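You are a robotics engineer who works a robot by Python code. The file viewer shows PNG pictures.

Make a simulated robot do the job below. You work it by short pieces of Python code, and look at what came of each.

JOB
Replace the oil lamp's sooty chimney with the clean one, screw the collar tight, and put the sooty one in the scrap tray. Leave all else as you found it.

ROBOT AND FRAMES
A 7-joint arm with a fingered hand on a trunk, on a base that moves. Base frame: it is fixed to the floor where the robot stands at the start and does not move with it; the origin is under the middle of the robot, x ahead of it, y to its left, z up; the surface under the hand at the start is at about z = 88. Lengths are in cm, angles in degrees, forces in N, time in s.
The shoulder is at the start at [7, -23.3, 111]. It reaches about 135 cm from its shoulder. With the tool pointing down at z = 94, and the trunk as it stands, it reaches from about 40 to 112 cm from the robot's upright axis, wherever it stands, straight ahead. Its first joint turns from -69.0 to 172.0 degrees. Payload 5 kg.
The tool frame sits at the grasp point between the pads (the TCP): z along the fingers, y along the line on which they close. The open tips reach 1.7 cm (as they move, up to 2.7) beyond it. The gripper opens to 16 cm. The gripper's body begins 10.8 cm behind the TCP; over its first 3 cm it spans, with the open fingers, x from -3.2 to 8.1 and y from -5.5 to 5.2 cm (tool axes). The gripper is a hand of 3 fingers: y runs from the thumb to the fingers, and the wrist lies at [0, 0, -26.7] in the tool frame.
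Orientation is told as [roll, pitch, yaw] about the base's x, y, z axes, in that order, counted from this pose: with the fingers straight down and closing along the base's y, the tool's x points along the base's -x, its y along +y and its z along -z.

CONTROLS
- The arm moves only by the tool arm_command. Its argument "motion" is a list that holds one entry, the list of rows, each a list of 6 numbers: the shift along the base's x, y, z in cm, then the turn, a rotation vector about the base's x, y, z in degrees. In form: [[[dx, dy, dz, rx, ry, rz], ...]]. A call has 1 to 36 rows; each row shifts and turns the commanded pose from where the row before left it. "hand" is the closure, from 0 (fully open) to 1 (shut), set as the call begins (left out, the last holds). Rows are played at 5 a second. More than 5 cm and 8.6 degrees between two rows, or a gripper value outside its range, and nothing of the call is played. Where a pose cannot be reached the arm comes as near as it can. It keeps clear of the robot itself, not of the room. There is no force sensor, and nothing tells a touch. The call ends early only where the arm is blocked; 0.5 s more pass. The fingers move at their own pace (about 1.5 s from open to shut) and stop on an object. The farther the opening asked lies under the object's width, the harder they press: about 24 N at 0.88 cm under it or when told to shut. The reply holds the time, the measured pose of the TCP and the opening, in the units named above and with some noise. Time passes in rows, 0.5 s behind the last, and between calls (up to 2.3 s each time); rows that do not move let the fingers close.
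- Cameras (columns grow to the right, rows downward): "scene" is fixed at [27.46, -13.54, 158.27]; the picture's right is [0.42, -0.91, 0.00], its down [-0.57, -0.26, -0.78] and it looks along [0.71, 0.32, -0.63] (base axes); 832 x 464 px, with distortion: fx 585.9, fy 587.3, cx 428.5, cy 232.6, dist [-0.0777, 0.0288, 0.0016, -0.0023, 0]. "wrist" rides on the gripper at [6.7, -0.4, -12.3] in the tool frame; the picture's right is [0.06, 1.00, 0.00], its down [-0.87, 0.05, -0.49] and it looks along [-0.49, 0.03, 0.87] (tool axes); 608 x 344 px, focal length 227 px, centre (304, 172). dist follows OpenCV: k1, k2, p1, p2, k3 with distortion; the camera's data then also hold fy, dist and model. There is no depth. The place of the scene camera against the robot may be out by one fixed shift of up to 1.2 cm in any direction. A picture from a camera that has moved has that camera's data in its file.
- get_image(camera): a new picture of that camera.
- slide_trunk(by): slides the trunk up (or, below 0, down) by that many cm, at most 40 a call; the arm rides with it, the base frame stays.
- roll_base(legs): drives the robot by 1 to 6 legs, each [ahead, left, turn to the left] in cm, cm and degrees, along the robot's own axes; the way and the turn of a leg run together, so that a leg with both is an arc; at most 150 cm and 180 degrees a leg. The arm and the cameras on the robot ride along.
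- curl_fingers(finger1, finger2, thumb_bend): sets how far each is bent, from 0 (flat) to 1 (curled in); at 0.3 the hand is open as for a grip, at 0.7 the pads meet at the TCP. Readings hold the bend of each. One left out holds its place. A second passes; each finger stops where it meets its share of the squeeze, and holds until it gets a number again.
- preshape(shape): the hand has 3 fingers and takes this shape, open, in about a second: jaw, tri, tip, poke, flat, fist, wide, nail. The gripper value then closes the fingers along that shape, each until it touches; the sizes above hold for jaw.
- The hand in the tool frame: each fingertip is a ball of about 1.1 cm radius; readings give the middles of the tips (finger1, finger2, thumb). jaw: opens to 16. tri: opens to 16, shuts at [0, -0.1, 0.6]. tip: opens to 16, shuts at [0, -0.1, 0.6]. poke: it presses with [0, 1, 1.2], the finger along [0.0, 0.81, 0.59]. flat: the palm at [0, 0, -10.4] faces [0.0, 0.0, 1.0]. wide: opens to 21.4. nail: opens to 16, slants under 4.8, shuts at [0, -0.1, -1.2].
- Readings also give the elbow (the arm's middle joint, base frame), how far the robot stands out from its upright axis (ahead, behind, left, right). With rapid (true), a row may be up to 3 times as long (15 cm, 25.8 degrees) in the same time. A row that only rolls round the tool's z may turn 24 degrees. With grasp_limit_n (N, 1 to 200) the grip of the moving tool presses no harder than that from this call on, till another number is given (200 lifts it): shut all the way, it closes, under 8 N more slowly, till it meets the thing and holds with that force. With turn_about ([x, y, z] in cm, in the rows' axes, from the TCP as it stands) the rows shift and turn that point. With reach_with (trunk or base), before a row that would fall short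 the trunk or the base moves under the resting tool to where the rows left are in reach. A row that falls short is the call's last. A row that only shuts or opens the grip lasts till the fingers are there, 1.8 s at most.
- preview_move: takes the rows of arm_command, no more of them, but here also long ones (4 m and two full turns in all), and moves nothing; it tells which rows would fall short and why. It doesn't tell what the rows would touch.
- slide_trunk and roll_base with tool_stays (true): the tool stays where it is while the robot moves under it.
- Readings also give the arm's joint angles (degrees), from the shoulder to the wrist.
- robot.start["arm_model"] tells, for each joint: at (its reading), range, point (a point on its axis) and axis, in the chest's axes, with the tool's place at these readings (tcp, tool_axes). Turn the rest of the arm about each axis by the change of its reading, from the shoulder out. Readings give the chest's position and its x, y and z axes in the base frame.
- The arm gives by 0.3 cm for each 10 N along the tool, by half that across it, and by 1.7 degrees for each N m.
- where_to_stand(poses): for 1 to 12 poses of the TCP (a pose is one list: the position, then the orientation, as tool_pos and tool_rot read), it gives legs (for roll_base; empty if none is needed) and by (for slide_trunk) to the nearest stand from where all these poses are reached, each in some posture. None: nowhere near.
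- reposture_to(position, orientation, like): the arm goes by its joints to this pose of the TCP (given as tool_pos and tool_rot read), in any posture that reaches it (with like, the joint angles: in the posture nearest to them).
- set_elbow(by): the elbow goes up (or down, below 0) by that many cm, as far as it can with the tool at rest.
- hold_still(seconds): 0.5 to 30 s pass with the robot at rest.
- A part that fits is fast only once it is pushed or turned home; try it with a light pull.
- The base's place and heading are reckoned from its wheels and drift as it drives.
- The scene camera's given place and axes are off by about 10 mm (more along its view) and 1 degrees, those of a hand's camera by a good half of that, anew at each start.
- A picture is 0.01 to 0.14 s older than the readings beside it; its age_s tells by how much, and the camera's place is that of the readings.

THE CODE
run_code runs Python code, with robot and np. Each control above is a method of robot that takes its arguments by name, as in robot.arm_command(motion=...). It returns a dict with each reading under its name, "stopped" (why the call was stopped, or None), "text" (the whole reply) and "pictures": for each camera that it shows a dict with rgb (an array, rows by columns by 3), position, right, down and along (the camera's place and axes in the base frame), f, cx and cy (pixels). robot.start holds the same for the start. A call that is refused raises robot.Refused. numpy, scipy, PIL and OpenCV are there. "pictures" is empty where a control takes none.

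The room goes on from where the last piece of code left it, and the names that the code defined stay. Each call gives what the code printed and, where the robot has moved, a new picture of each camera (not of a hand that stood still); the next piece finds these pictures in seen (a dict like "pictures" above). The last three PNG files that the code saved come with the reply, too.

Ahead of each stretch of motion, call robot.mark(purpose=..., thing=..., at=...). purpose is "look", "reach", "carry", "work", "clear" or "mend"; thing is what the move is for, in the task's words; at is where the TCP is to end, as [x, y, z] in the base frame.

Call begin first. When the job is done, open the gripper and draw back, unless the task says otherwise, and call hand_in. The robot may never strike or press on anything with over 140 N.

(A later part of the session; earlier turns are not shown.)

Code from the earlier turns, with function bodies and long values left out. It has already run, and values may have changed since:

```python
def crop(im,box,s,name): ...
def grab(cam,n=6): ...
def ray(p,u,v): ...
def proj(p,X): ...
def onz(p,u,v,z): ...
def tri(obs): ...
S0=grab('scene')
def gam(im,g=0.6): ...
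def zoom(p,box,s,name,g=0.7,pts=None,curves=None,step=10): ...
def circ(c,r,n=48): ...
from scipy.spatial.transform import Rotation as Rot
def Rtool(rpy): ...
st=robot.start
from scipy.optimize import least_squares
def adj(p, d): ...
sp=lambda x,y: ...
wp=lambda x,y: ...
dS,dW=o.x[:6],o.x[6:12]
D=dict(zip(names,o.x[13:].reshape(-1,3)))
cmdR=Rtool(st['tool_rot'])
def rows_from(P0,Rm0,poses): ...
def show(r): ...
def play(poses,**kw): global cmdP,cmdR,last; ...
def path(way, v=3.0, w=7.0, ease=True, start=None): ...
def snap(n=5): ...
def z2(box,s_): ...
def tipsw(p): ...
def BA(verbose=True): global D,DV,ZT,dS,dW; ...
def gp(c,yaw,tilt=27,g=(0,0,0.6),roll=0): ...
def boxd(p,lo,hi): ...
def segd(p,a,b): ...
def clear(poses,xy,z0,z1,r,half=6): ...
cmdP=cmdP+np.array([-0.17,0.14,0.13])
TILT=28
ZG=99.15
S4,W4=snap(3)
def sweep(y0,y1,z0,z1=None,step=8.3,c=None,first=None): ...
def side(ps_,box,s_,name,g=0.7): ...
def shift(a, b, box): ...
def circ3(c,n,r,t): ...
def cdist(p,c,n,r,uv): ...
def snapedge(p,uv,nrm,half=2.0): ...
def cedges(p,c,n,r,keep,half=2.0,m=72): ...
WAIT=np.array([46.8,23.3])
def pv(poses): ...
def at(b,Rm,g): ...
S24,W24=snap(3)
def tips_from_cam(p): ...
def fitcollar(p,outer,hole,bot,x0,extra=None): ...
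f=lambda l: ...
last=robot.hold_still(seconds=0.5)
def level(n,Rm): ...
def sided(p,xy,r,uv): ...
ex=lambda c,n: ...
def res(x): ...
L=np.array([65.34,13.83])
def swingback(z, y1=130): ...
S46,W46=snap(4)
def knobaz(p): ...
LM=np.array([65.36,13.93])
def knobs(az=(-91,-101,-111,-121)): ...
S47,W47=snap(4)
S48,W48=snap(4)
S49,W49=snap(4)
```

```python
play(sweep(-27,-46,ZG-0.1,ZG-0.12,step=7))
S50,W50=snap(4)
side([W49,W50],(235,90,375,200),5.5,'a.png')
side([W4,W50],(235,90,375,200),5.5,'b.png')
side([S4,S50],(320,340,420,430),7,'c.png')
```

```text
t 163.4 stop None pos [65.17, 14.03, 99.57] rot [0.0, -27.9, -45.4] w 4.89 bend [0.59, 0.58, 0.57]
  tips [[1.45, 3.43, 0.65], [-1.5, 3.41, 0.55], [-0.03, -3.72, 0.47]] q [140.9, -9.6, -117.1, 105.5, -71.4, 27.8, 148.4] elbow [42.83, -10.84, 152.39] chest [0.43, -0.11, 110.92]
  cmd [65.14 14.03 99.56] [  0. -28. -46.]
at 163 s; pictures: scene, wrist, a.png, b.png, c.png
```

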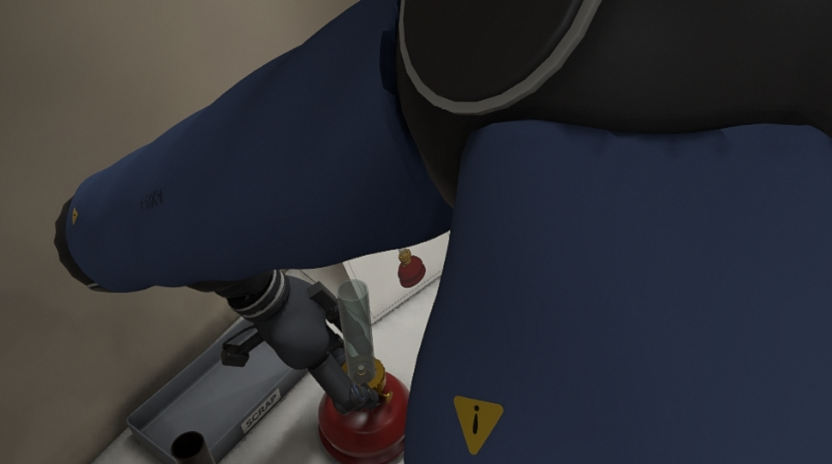

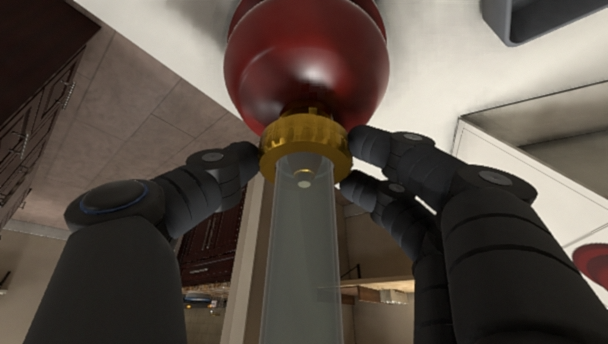

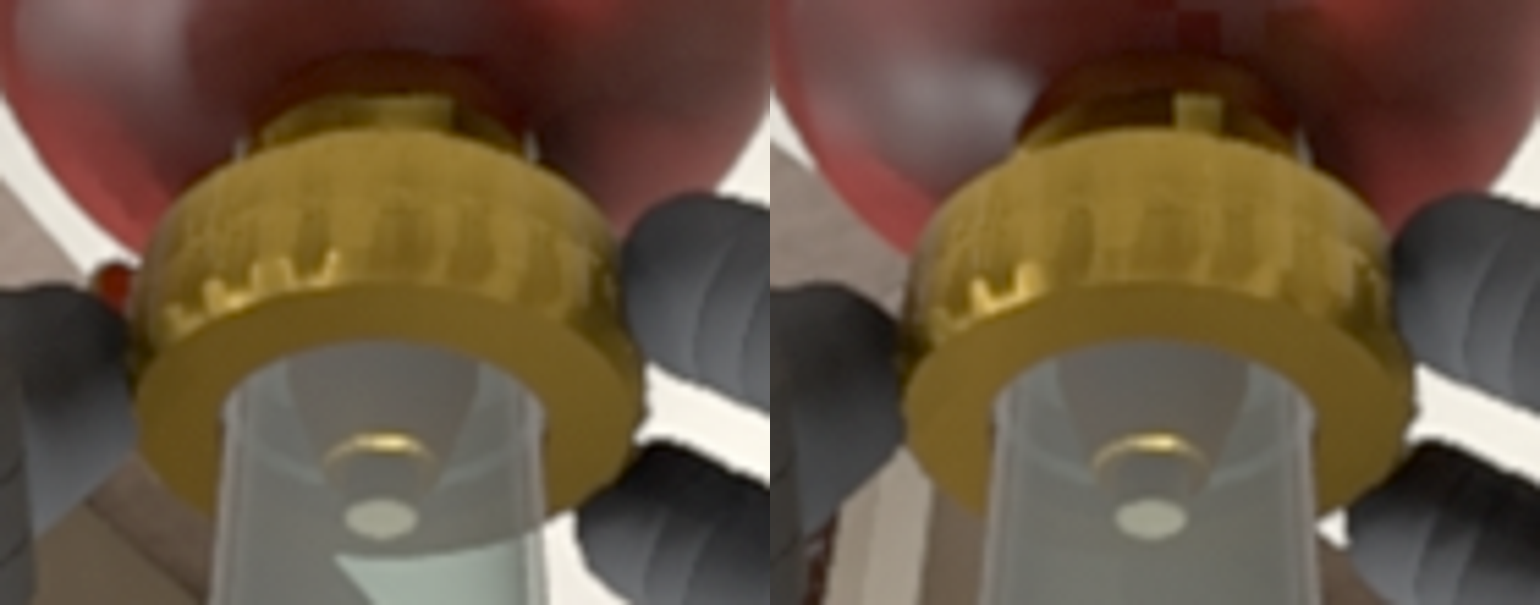

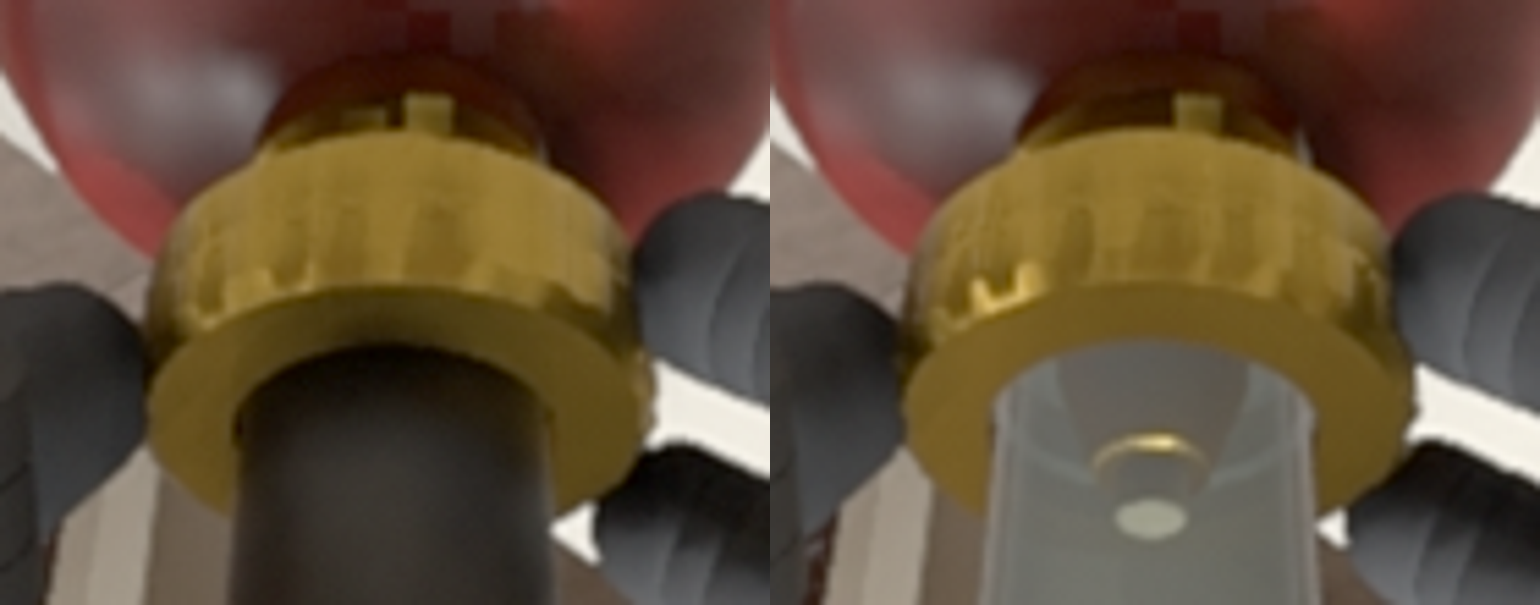

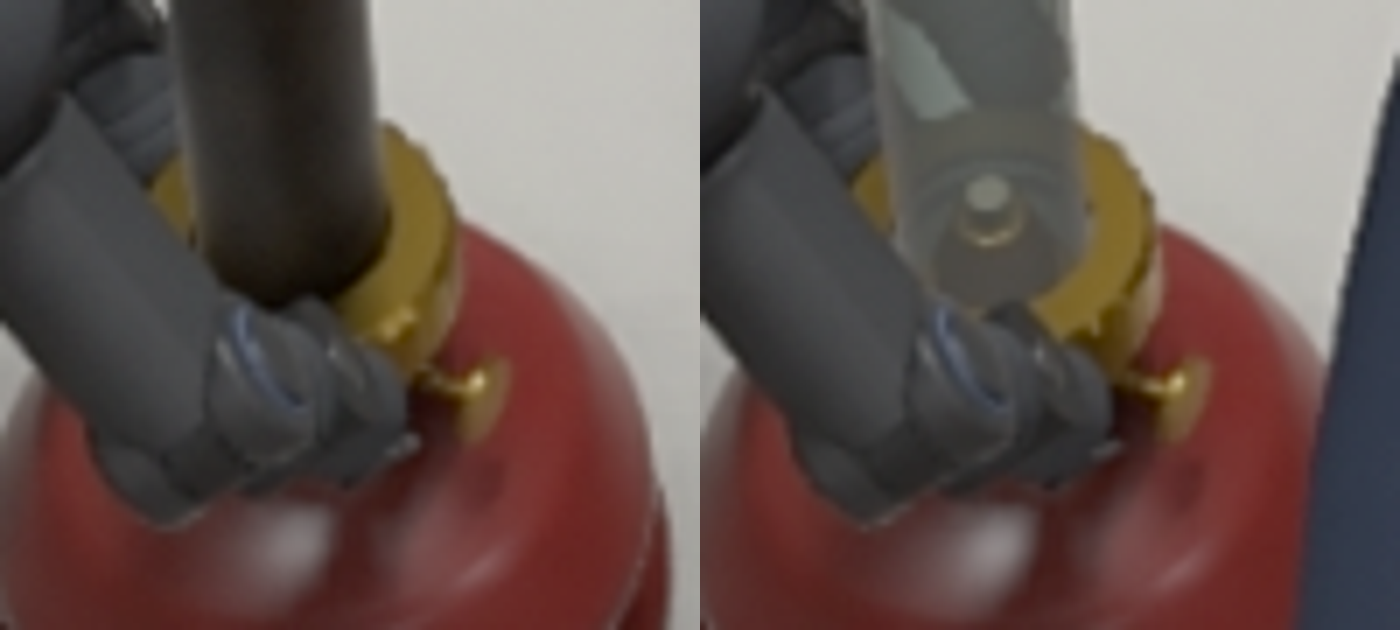

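```python
play([(cmdP,cmdR)],hand=0.48)
play(swingback(ZG-0.05,95))
play([(cmdP,cmdR)],hand=1.0)
S51,W51=snap(4)
play(sweep(95,77,ZG-0.05,ZG-0.12,step=6))
S52,W52=snap(4)
zoom(W51,(235,60,375,200),5.5,'a.png',pts=proj(adj(W51,dW),knobs()))
zoom(W52,(235,60,375,200),5.5,'b.png',pts=proj(adj(W52,dW),knobs()))
side([W51,W52],(235,70,375,200),5.5,'c.png')
```

```text
t 164.8 stop None pos [65.13, 14.03, 99.56] rot [-0.2, -28.1, -45.7] w 8.23 bend [0.5, 0.49, 0.49]
  tips [[1.48, 5.22, 0.62], [-1.48, 5.22, 0.68], [-0.06, -5.23, 0.49]] q [140.9, -9.8, -117.2, 105.3, -71.7, 28.1, 148.6] elbow [42.91, -10.3, 152.62] chest [0.33, -0.04, 110.99]
  cmd [65.14 14.03 99.56] [  0. -28. -46.]
t 168.8 stop None pos [65.35, 13.65, 99.75] rot [-0.4, -27.9, 95.5] w 8.24 bend [0.49, 0.49, 0.49]
  tips [[1.48, 5.22, 0.62], [-1.48, 5.22, 0.68], [-0.06, -5.23, 0.49]] q [134.6, 20.1, -123.9, 113.8, -26.0, 29.4, 11.3] elbow [46.66, -39.66, 147.2] chest [0.51, -0.25, 111.05]
  cmd [65.36 13.55 99.63] [  0. -28.  95.]
t 170.9 stop None pos [65.39, 13.69, 99.73] rot [-0.4, -27.9, 95.1] w 4.93 bend [0.58, 0.58, 0.57]
  tips [[1.5, 3.48, 0.64], [-1.5, 3.39, 0.63], [-0.05, -3.68, 0.42]] q [134.5, 20.1, -123.9, 113.7, -26.1, 29.4, 11.6] elbow [46.66, -39.66, 147.2] chest [0.52, -0.23, 111.04]
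  cmd [65.36 13.55 99.63] [  0. -28.  95.]
t 172.1 stop None pos [65.18, 13.59, 99.67] rot [0.0, -28.0, 77.8] w 4.93 bend [0.59, 0.58, 0.57]
  tips [[1.46, 3.35, 0.58], [-1.5, 3.39, 0.63], [-0.05, -3.86, 0.46]] q [135.5, 20.6, -122.0, 118.0, -29.6, 19.8, 28.7] elbow [45.9, -40.05, 147.92] chest [0.36, -0.25, 110.89]
  cmd [65.28 13.56 99.56] [  0. -28.  77.]
at 172 s; pictures: scene, wrist, a.png, b.png, c.png
```

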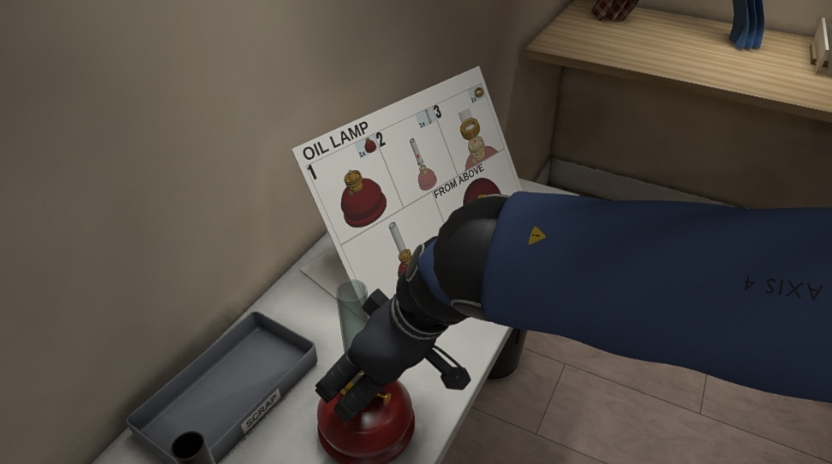

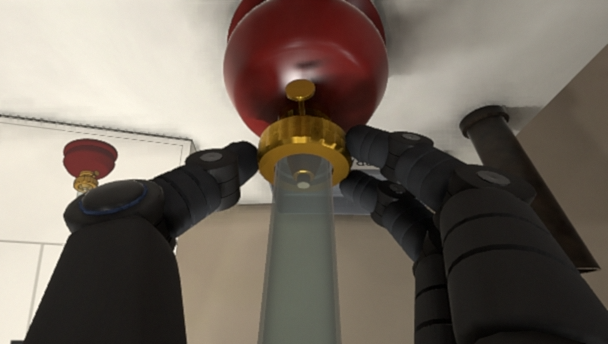

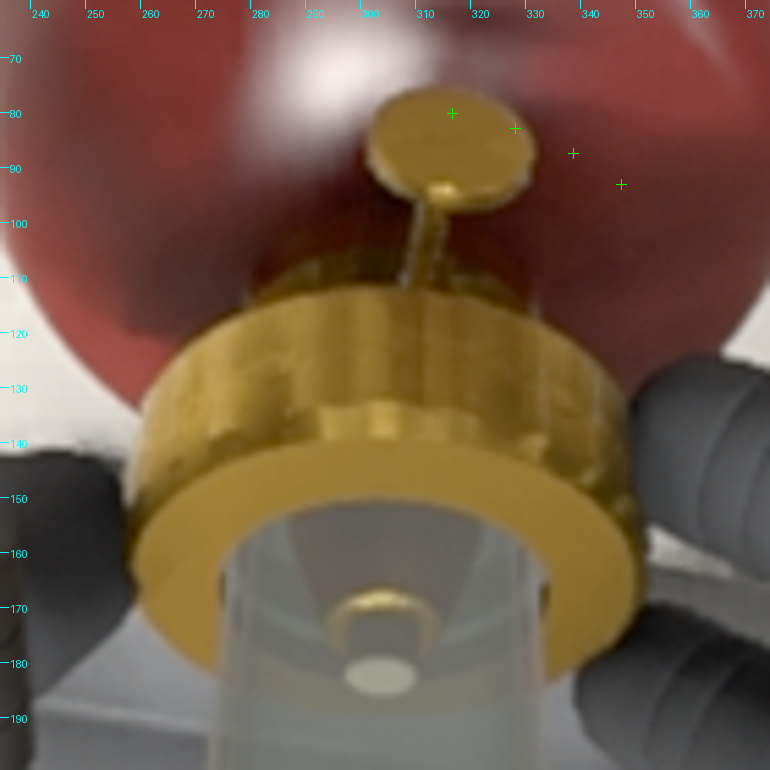

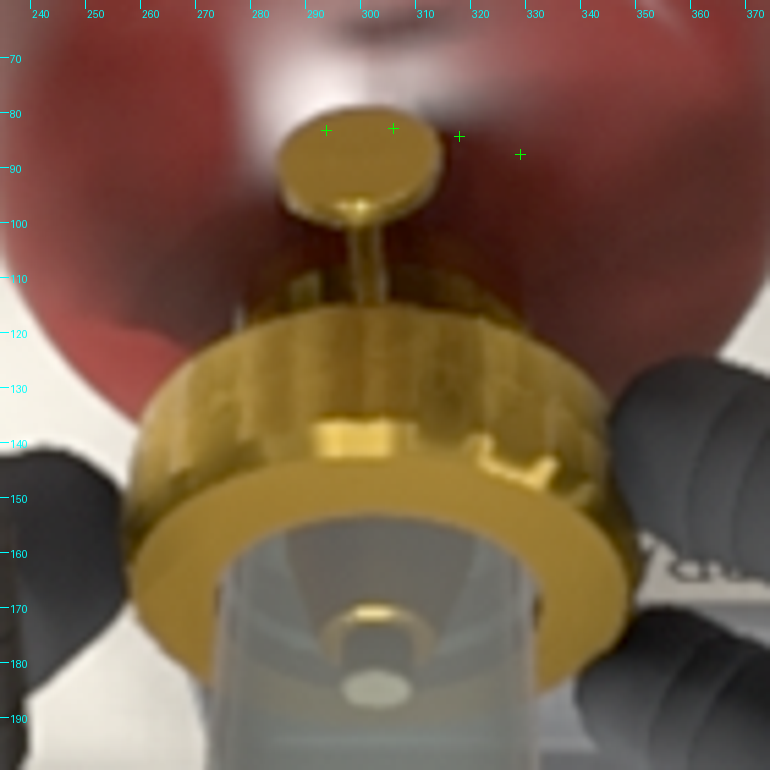

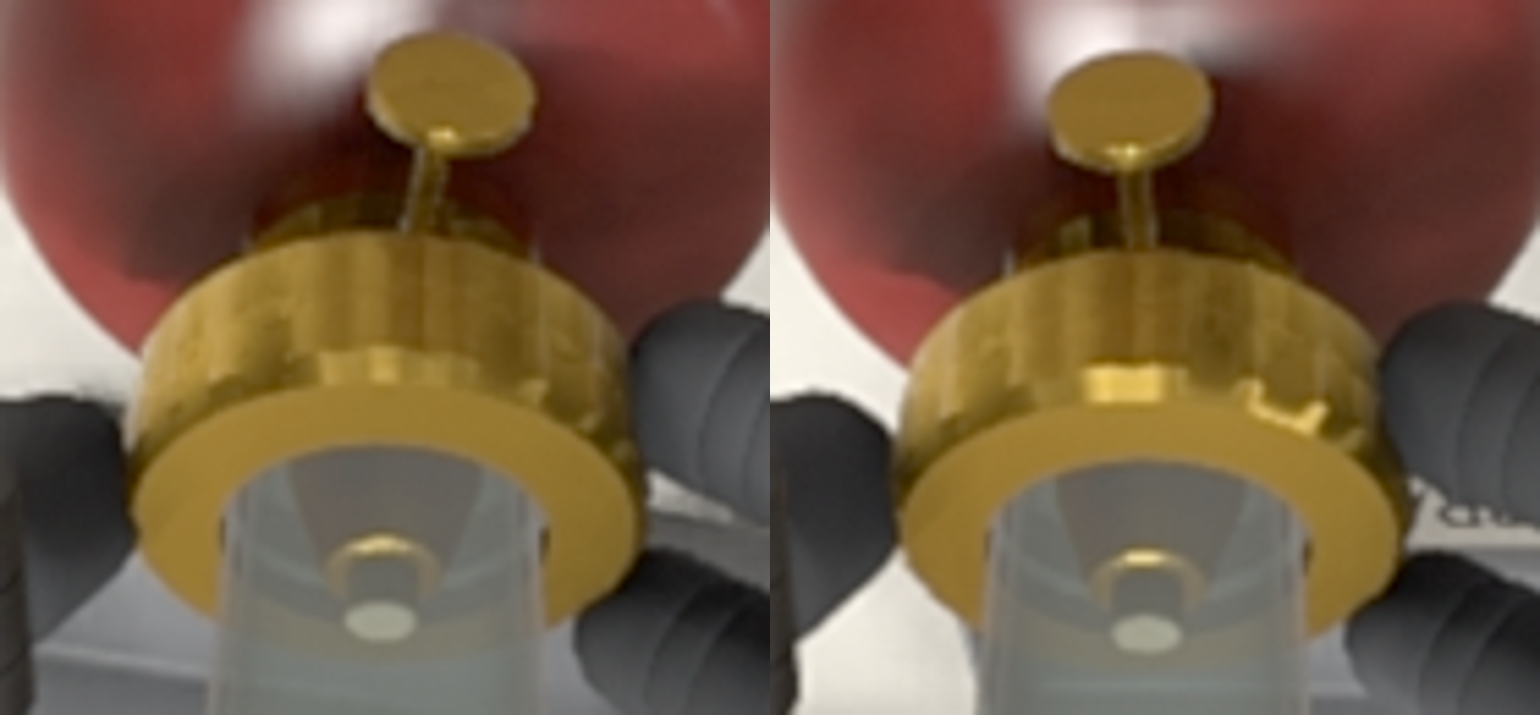

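```python
play([gp([*L,ZG-0.2],75,TILT),gp([*L,ZG-0.25],72.5,TILT),gp([*L,ZG-0.25],71,TILT)])
S53,W53=snap(4)
side([W52,W53],(235,70,375,200),5.5,'a.png')
side([S51,S52,S53],(305,330,425,464),4.2,'b.png')
print('knob',shift(W52,W53,(282,76,318,103)),'collar',shift(W52,W53,(270,130,340,156)))
print('lamp',shift(S51,S52,(312,420,420,462)),shift(S52,S53,(312,420,420,462)),shift(S0,S53,(312,420,420,462)))
```

```text
t 172.9 stop None pos [65.1, 13.38, 99.6] rot [-0.1, -27.7, 71.8] w 4.93 bend [0.6, 0.58, 0.57]
  tips [[1.52, 3.26, 0.43], [-1.47, 3.68, 0.62], [0.02, -3.56, 0.41]] q [136.4, 19.9, -121.9, 119.3, -30.8, 16.9, 35.4] elbow [45.97, -39.41, 148.83] chest [0.37, -0.35, 110.93]
  cmd [65.25 13.56 99.43] [  0. -28.  71.]
knob (-2.8, 5.3, 0.892) collar (-2.87, 3.83, 0.865)
lamp (-0.98, 0.67, 0.964) (-0.91, -0.14, 0.992) (-0.77, 0.7, 0.812)
at 173 s; pictures: scene, wrist, a.png, b.png
```

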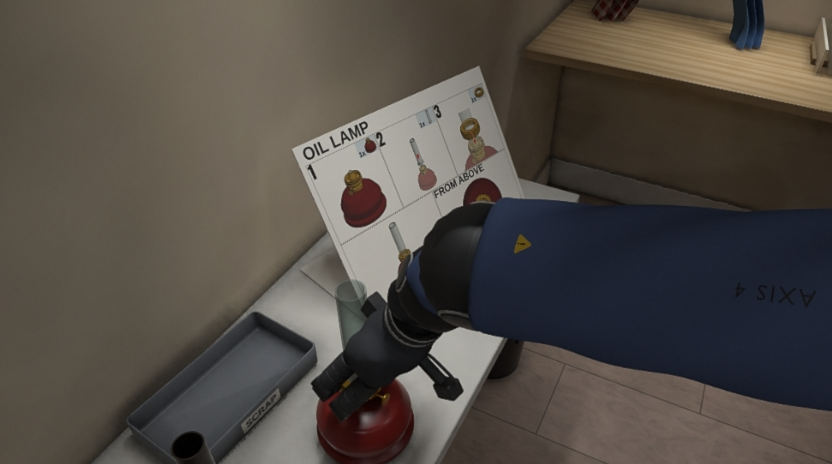

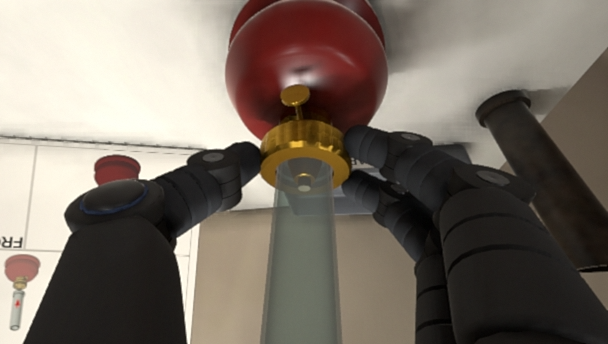

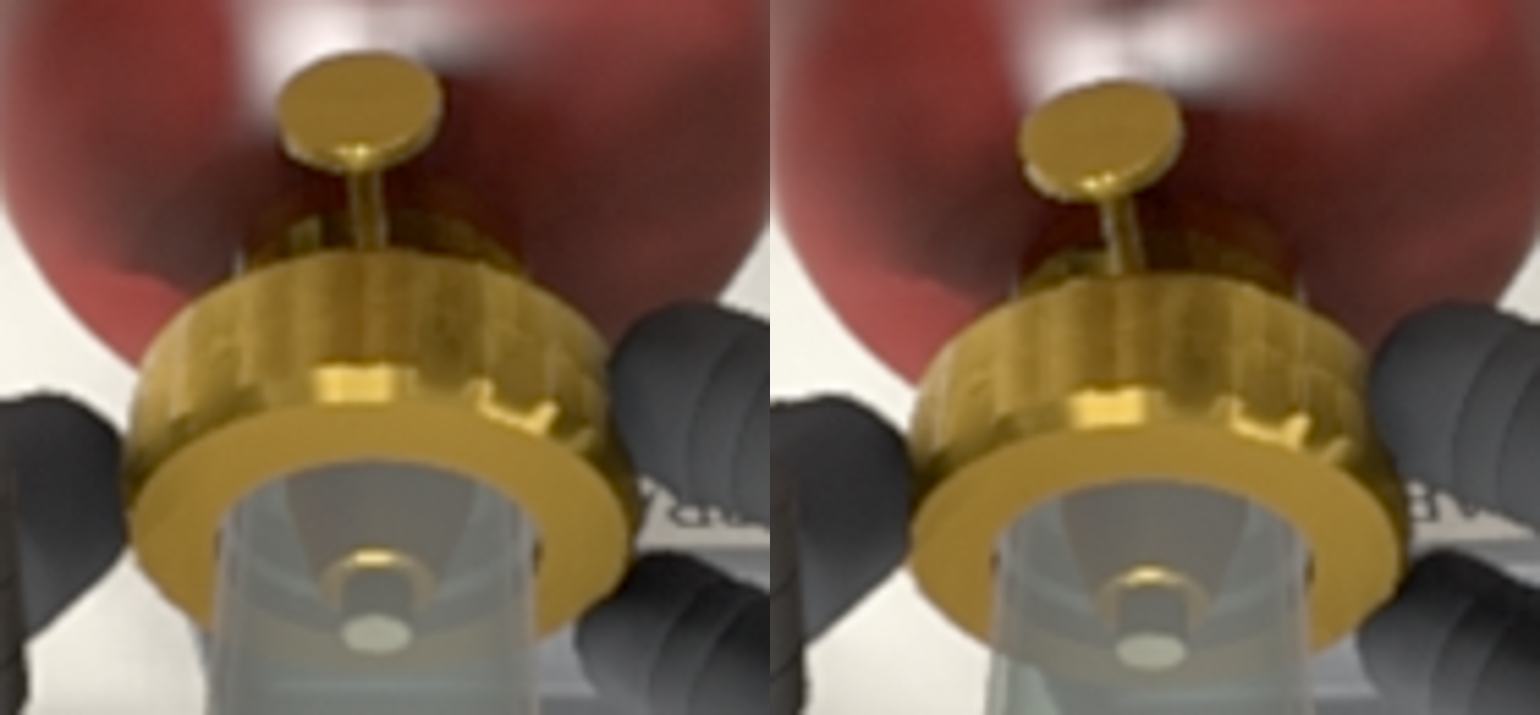

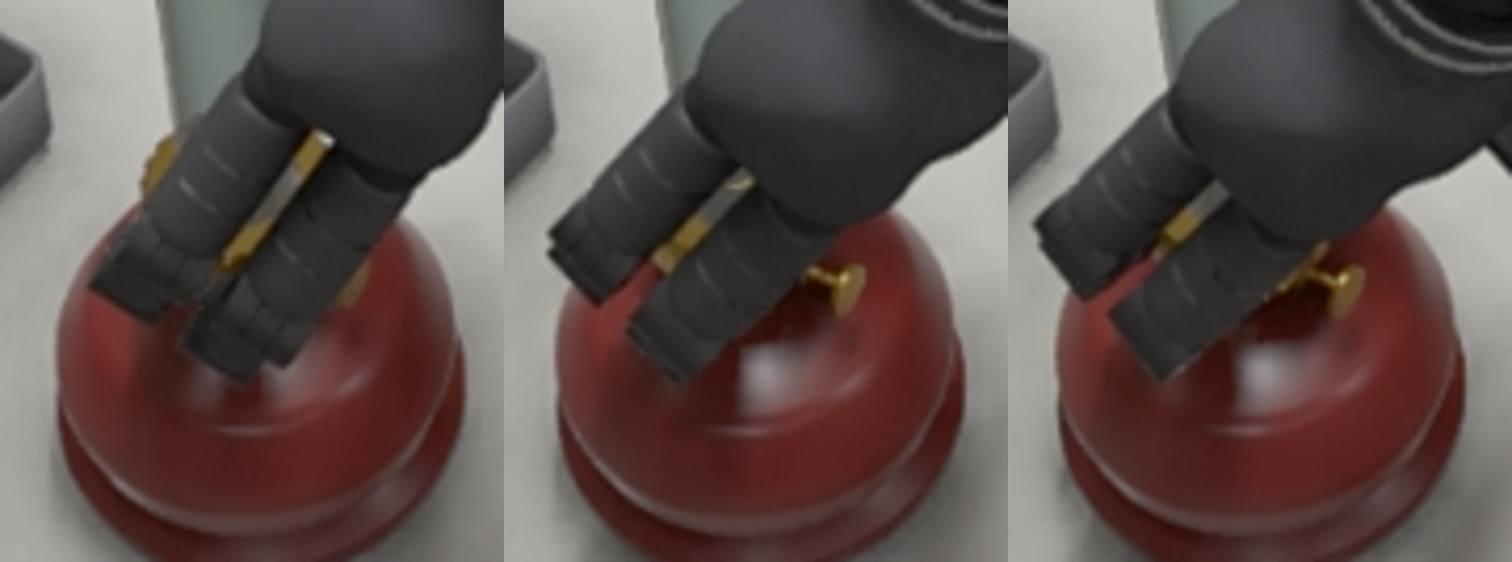

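```python
AM=st['arm_model']
def fk(qd,chest=None):
    chest=np.array(last['chest position']) if chest is None else chest
    T=np.eye(4); pts=[]
    for a0,qq,p,ax in zip(AM['at'],qd,AM['point'],AM['axis']):
        p=np.array(p);ax=np.array(ax)/np.linalg.norm(ax); pts.append(T[:3,:3]@p+T[:3,3])
        Rj=Rot.from_rotvec(ax*np.radians(qq-a0)).as_matrix(); Tj=np.eye(4);Tj[:3,:3]=Rj;Tj[:3,3]=p-Rj@p; T=T@Tj
    A=np.array(st['chest axes']).T
    P=T[:3,:3]@np.array(AM['tcp'])+T[:3,3]; Rm=T[:3,:3]@np.array(AM['tool_axes']).T
    return chest+A@P,A@Rm,np.array([chest+A@p for p in pts])
print(fk(last['joint angles'])[0].round(1),last['tool_pos'])
lo,hi=np.array(AM['range']).T
def ik(P,Rm,q0):
    f=lambda q:np.r_[fk(q)[0]-P,np.degrees(Rot.from_matrix(fk(q)[1]@Rm.T).as_rotvec())*.5,0.01*(q-q0)]
    return least_squares(f,np.clip(q0,lo+.1,hi-.1),bounds=(lo,hi)).x
s=adj(S53,dS)
print('sooty top',onz(s,188.5,445.5,103.7).round(2),tri([(s,188.5,445.5),(adj(W46,dW),357,287)]), onz(adj(W52,dW),485,124,88.6).round(2))
t1,t2,t3=D['t1'],D['t2'],D['t3']; TC=(t1+t3)/2; print('tray centre',TC.round(2),np.degrees(np.arctan2(*(t3-t2)[1::-1])))
# finger joints in the tool frame, from the wrist picture with the chimney held
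P,Rt,_=tips_from_cam(W24); ww=adj(W24,dW); c0=(ww['position']-P)@Rt
for nm_,u,v,x in(('f1 distal',391,134,2.8),('f1 mid',468,173,2.9),('th distal',234,156,1.4),('th mid',139,193,1.6)):
    d=ray(ww,u,v)@Rt; print(nm_,(c0+d*(x-c0[0])/d[0]).round(1))
for yawf in(172.5,-7.5):
  for tilt in (60,72):
    a=gp([*WAIT,96.5],100,tilt); b=gp([60.5,33.8,90.6],yawf,tilt-90)
    q=np.array(last['joint angles']); seq=path([gp([58,8,106],90,40),gp([48,14,98],100,tilt),a,(a[0]+[0,0,6],a[1]),(b[0]+[0,-1,12],b[1]),b],v=4.5,w=8)
    ymax=0
    for P_,R_ in seq:
        q=ik(P_,R_,q); pts=fk(q)[2]; ymax=max(ymax,pts[4,1])
    print(yawf,tilt,'q',q.round(0),'j5',pts[4].round(1),'wrist',pts[5].round(1),'elbow',pts[3].round(0),'ymax',round(ymax,1),len(seq))
    pv([gp([58,8,106],90,40),gp([48,14,98],100,tilt),a,(a[0]+[0,0,6],a[1]),(b[0]+[0,-1,12],b[1]),b])
```

```text
[64.7 13.6 99.8] [65.1, 13.38, 99.6]
sooty top [ 46.65  23.62 103.7 ] (array([ 46.62,  23.56, 103.85]), [0.04, 0.04]) [46.52 24.02 88.6 ]
tray centre [60.89 33.94 91.71] 172.24281714742042
f1 distal [ 2.8  4.1 -1.5]
f1 mid [ 2.9  5.3 -5.4]
th distal [ 1.4 -3.4 -1.9]
th mid [ 1.6 -5.7 -5.5]
172.5 60 q [ 139.  -23. -114.  102.  -59.   13.  -49.] j5 [ 40.9  35.  121.4] wrist [ 47.   35.6 114.2] elbow [ 41.   2. 148.] ymax 35.0 33
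every row is in reach
172.5 72 q [ 145.  -23. -122.  100.  -40.   27.  -48.] j5 [ 46.2  32.8 123.6] wrist [ 52.2  34.9 116.5] elbow [ 38.   1. 151.] ymax 32.8 34
every row is in reach
-7.5 60 q [ 120.  -13. -119.   77.  -49.   65.  109.] j5 [ 68.6  30.  121.7] wrist [ 74.   32.  114.2] elbow [ 55.  -8. 136.] ymax 30.0 36
every row is in reach
-7.5 72 q [ 125.  -13. -118.   83.  -48.   54.  113.] j5 [ 63.5  30.4 123.9] wrist [ 68.9  32.7 116.5] elbow [ 52.  -7. 140.] ymax 30.4 37
every row is in reach
at 173 s; pictures: scene, wrist
```

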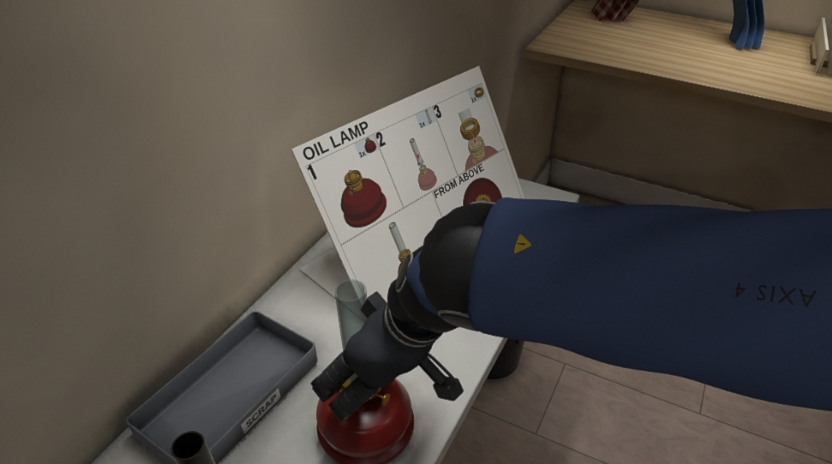

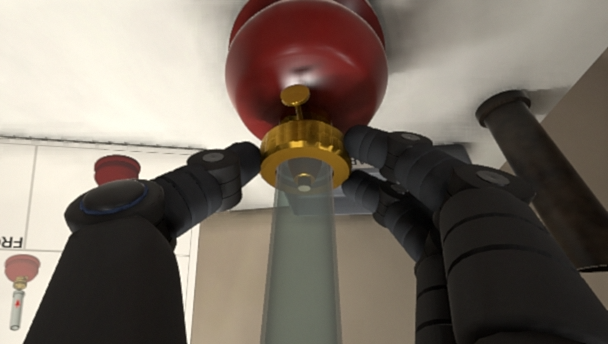

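```python
WAIT=np.array([46.62,23.6])
YG,TG=82,68
lean=np.array([np.cos(np.radians(YG+180)),np.sin(np.radians(YG+180)),0])
G=gp(np.array([*WAIT,95.9])+0.25*lean+[0,-0.12,0],YG,TG,g=(0,0.08,0.6))
l0=np.array([np.cos(np.radians(251)),np.sin(np.radians(251)),0])
way=[(cmdP+l0*4+[0,0,0.8],Rtool([0,-31,71])),(np.array([60.5,6.3,100.5]),Rtool([0,-40,73])),(np.array([50.5,9.5,99]),Rtool([0,-56,78])),(G[0]+lean*7+[0,0,0.8],G[1]),(G[0]+lean*1.5,G[1])]
ps=path(way,v=3.2,w=7)
print(len(ps),clear(ps,LM,98,113.85,1.67,half=5.2),clear(ps,LM,97,97.3,2.8,half=5.2),clear(ps,[65.2,10.1],96.6,96.7,0.9,half=5.2),clear(ps,WAIT,88,103.8,1.67,half=5.2))
fin=gp([60.5,33.8,90.6],-7.8,TG-90)
pv(ps+[G,(G[0]+[0,0,6],G[1]),(fin[0]+[0,-1,12],fin[1]),fin])
q=np.array(last['joint angles'])
for P_,R_ in ps+[G]: q=ik(P_,R_,q)
print(q.round(0),fk(q)[2].round(0))
```

```text
12 {'palm': 2.86, 'cam': 8.89, 'fing': 2.18} {'palm': 11.12, 'cam': 11.93, 'fing': 1.76} {'palm': 11.75, 'cam': 11.96, 'fing': 3.05} {'palm': 9.35, 'cam': 12.08, 'fing': 2.4}
would fall short: row 7, 8, 9, 10, 11 (row 7: joint 4 at its end (1 is at the shoulder); short by 0.5 cm and 1.0 degrees; another posture of the arm reaches the last pose; with reach_with the robot looks for a place from which the rows are in reach)
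[ 112.   28. -119.  142.    2.  -25.    9.] [[  7. -15. 111.]
 [  7. -24. 111.]
 [ 21. -32. 117.]
 [ 55. -47. 129.]
 [ 46. -10. 110.]
 [ 43.  -2. 106.]
 [ 44.   3. 104.]]
at 173 s; pictures: scene, wrist
```

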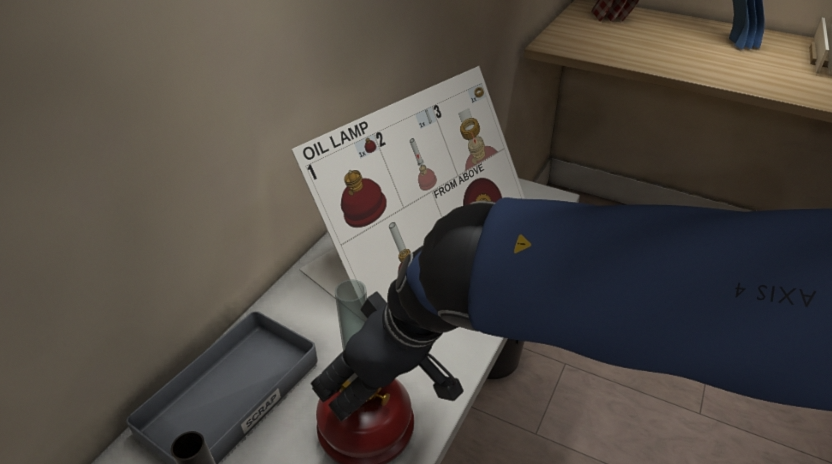

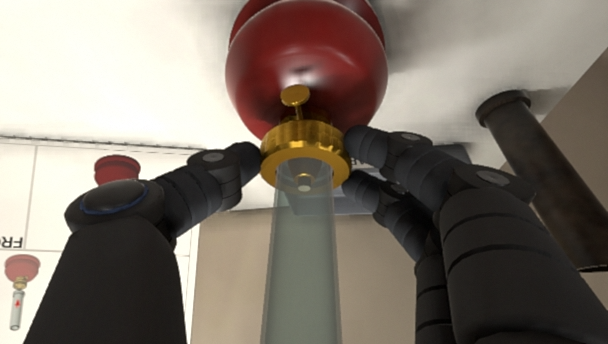

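```python
for YG,TG in((100,66),(106,66)):
    lean=np.array([np.cos(np.radians(YG+180)),np.sin(np.radians(YG+180)),0])
    G=gp(np.array([*WAIT,95.9])+0.25*lean+[0,-0.12,0],YG,TG,g=(0,0.08,0.6))
    way=[(cmdP+l0*4+[0,0,0.8],Rtool([0,-30,73])),(np.array([60,6.3,101]),Rtool([0,-35,80])),(np.array([51,9.8,100]),Rtool([0,-46,92])),(G[0]+lean*6+[0,0,1.2],Rtool([0,-TG+6,YG])),(G[0]+lean*1.5,G[1])]
    ps=path(way,v=3.2,w=7)
    print(YG,len(ps),clear(ps,LM,98,113.85,1.67,half=5.2),clear(ps,LM,97,97.3,2.8,half=5.2),clear(ps,LM,86,88.5,6.7,half=5.2),clear(ps,WAIT,88,103.8,1.67,half=5.2))
    for yf in(-7.8,172.2):
        fin=gp([60.5,33.8,90.6],yf,TG-90)
        pv(ps+[G,(G[0]+[0,0,6],G[1]),(fin[0]+[0,-1,12],fin[1]),fin])
```

```text
100 11 {'palm': 2.9, 'cam': 8.95, 'fing': 2.22} {'palm': 8.44, 'cam': 11.65, 'fing': 1.77} {'palm': 7.55, 'cam': 8.66, 'fing': 3.85} {'palm': 9.09, 'cam': 12.04, 'fing': 2.42}
every row is in reach
every row is in reach
106 12 {'palm': 2.77, 'cam': 8.82, 'fing': 2.2} {'palm': 7.01, 'cam': 10.2, 'fing': 1.74} {'palm': 6.48, 'cam': 7.1, 'fing': 3.8} {'palm': 9.09, 'cam': 12.03, 'fing': 2.43}
every row is in reach
every row is in reach
at 173 s; pictures: scene, wrist
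```

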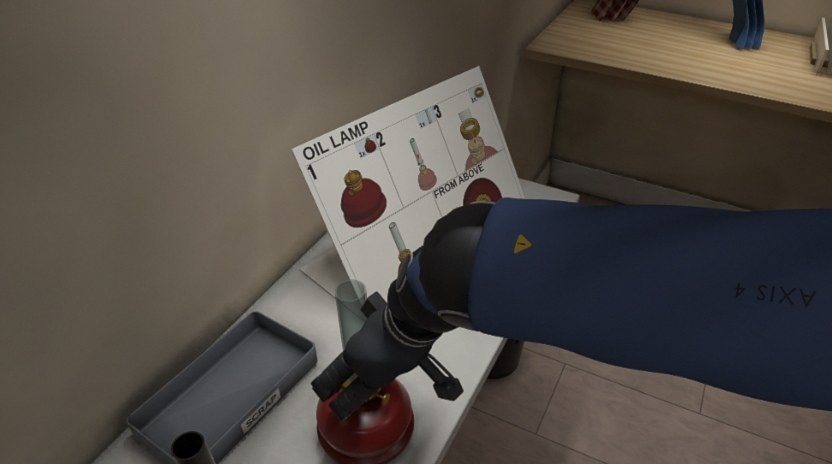

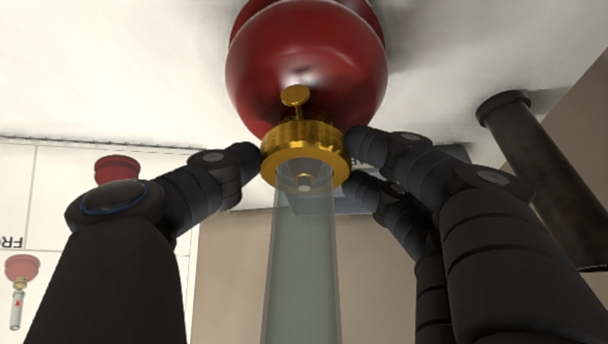

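```python
YG,TG=100,66
lean=np.array([np.cos(np.radians(YG+180)),np.sin(np.radians(YG+180)),0])
G=gp(np.array([*WAIT,95.9])+0.25*lean+[0,-0.12,0],YG,TG,g=(0,0.08,0.6))
robot.mark(purpose='clear',thing='collar',at=[64.0,9.8,100.2])
play([(cmdP,cmdR)],hand=0.48)
way=[(cmdP+l0*4+[0,0,0.8],Rtool([0,-30,73])),(np.array([60,6.3,101]),Rtool([0,-35,80])),(np.array([51,9.8,100]),Rtool([0,-46,92])),(G[0]+lean*6+[0,0,1.2],Rtool([0,-TG+6,YG])),(G[0]+lean*1.5,G[1])]
robot.mark(purpose='reach',thing='sooty chimney',at=[float(v) for v in G[0].round(1)])
play(path(way,v=3.2,w=7))
S54,W54=snap(4)
w=adj(W54,dW)
zoom(W54,(180,0,430,344),3,'a.png',curves=[proj(w,circ([*WAIT,103.75],1.67)),proj(w,circ([*WAIT,87.95],2.1)),proj(w,circ([*WAIT,95.9],1.67))])
side([S0,S54],(300,270,430,464),5,'b.png')
```

```text
t 174.2 stop None pos [65.29, 13.58, 99.69] rot [-0.4, -28.1, 71.2] w 8.25 bend [0.49, 0.49, 0.5]
  tips [[1.43, 5.29, 0.56], [-1.52, 5.21, 0.57], [0.0, -5.35, 0.51]] q [136.4, 19.9, -121.8, 119.6, -30.8, 16.0, 36.0] elbow [45.64, -39.02, 148.61] chest [0.43, -0.2, 110.88]
  cmd [65.25 13.56 99.43] [  0. -28.  71.]
t 176.8 stop None pos [46.96, 21.33, 96.52] rot [-0.9, -66.0, 100.8] w 8.28 bend [0.49, 0.49, 0.5]
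  tips [[1.49, 5.18, 0.67], [-1.52, 5.21, 0.57], [0.0, -5.35, 0.51]] q [113.6, 31.2, -118.7, 134.8, 1.0, 1.9, 2.4] elbow [53.35, -49.67, 129.36] chest [0.44, -0.31, 111.07]
  cmd [47.1  21.23 96.14] [ -0. -66. 100.]
at 177 s; pictures: scene, wrist, a.png, b.png
```

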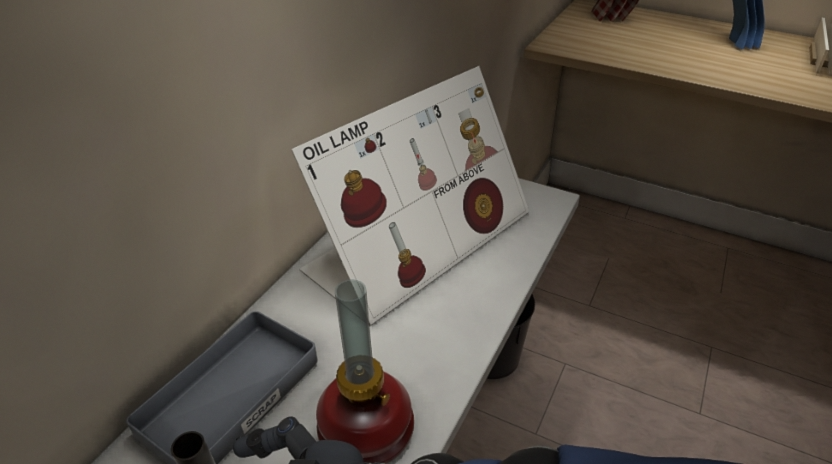

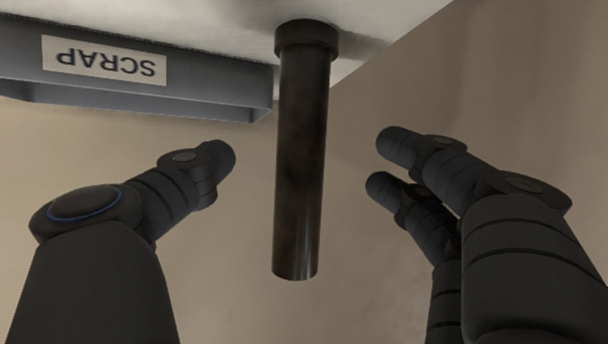

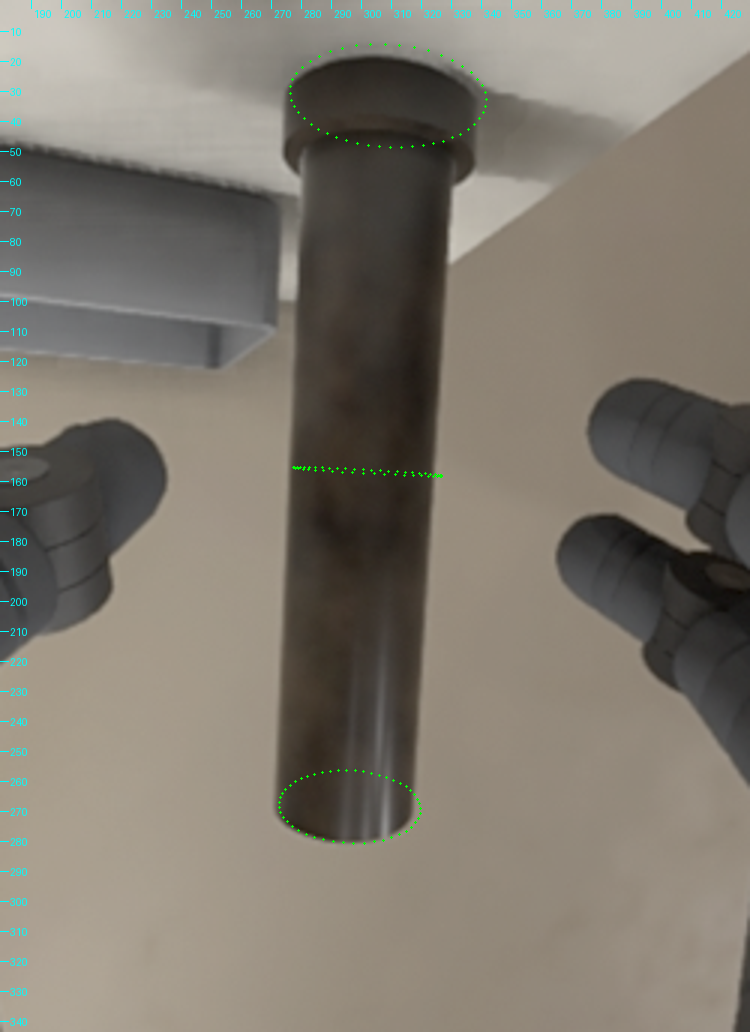

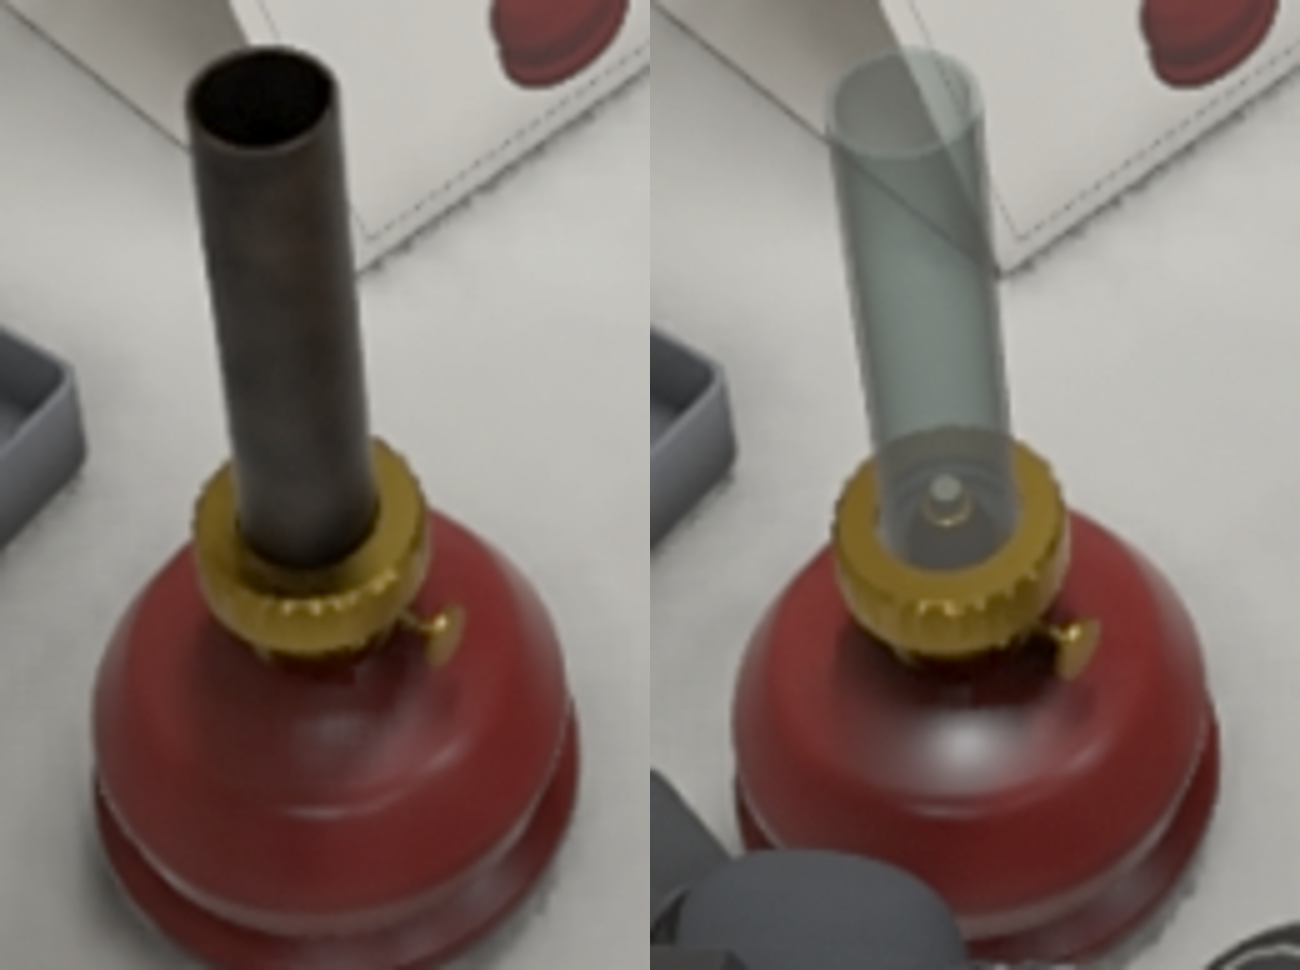

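```python
G2=(G[0]+[0.25,0.15,-0.15],G[1])
play(path([G2],v=0.9))
play([(cmdP,cmdR)],hand=1.0,grasp_limit_n=14)
S55,W55=snap(2)
if last['grip_width']>2.9:
    last=robot.hold_still(seconds=0.5); show(last)
robot.mark(purpose='carry',thing='sooty chimney',at=[60.5,33.9,91.0])
play([(cmdP+[0,0,dz],cmdR) for dz in (0.5,1.5,3.0)])
S56,W56=snap(3)
side([W55,W56],(220,0,400,320),3,'a.png')
```

```text
t 177.6 stop None pos [47.09, 23.06, 96.28] rot [-0.7, -66.0, 100.7] w 8.28 bend [0.49, 0.49, 0.5]
  tips [[1.49, 5.18, 0.67], [-1.52, 5.21, 0.57], [0.0, -5.35, 0.51]] q [112.7, 29.3, -117.7, 133.8, 0.9, 0.9, 2.9] elbow [54.47, -47.86, 128.93] chest [0.42, -0.3, 111.07]
  cmd [47.09 22.86 95.99] [  0. -66. 100.]
t 180.1 stop None pos [47.09, 23.02, 96.26] rot [-0.7, -66.1, 100.6] w 2.93 bend [0.63, 0.63, 0.62]
  tips [[1.46, 2.39, 0.57], [-1.47, 2.56, 0.57], [0.02, -2.63, 0.36]] q [112.7, 29.3, -117.8, 133.8, 0.9, 0.8, 2.9] elbow [54.47, -47.86, 128.93] chest [0.42, -0.31, 111.07]
  cmd [47.09 22.86 95.99] [  0. -66. 100.]
t 180.6 stop None pos [47.08, 23.03, 96.27] rot [-0.7, -66.0, 100.7] w 2.85 bend [0.63, 0.63, 0.63]
  tips [[1.46, 2.39, 0.57], [-1.47, 2.56, 0.57], [0.02, -2.63, 0.36]] q [112.7, 29.3, -117.8, 133.8, 0.9, 0.8, 2.9] elbow [54.47, -47.86, 128.93] chest [0.42, -0.31, 111.07]
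  cmd [47.09 22.86 95.99] [  0. -66. 100.]
t 181.7 stop None pos [47.17, 22.86, 99.09] rot [-0.7, -66.0, 100.7] w 2.85 bend [0.63, 0.63, 0.63]
  tips [[1.46, 2.39, 0.57], [-1.47, 2.56, 0.57], [0.02, -2.63, 0.36]] q [115.3, 29.9, -116.5, 134.0, 0.3, 2.2, 6.0] elbow [53.0, -48.61, 130.64] chest [0.53, -0.3, 110.8]
  cmd [47.09 22.86 98.99] [  0. -66. 100.]
at 182 s; pictures: scene, wrist, a.png
```

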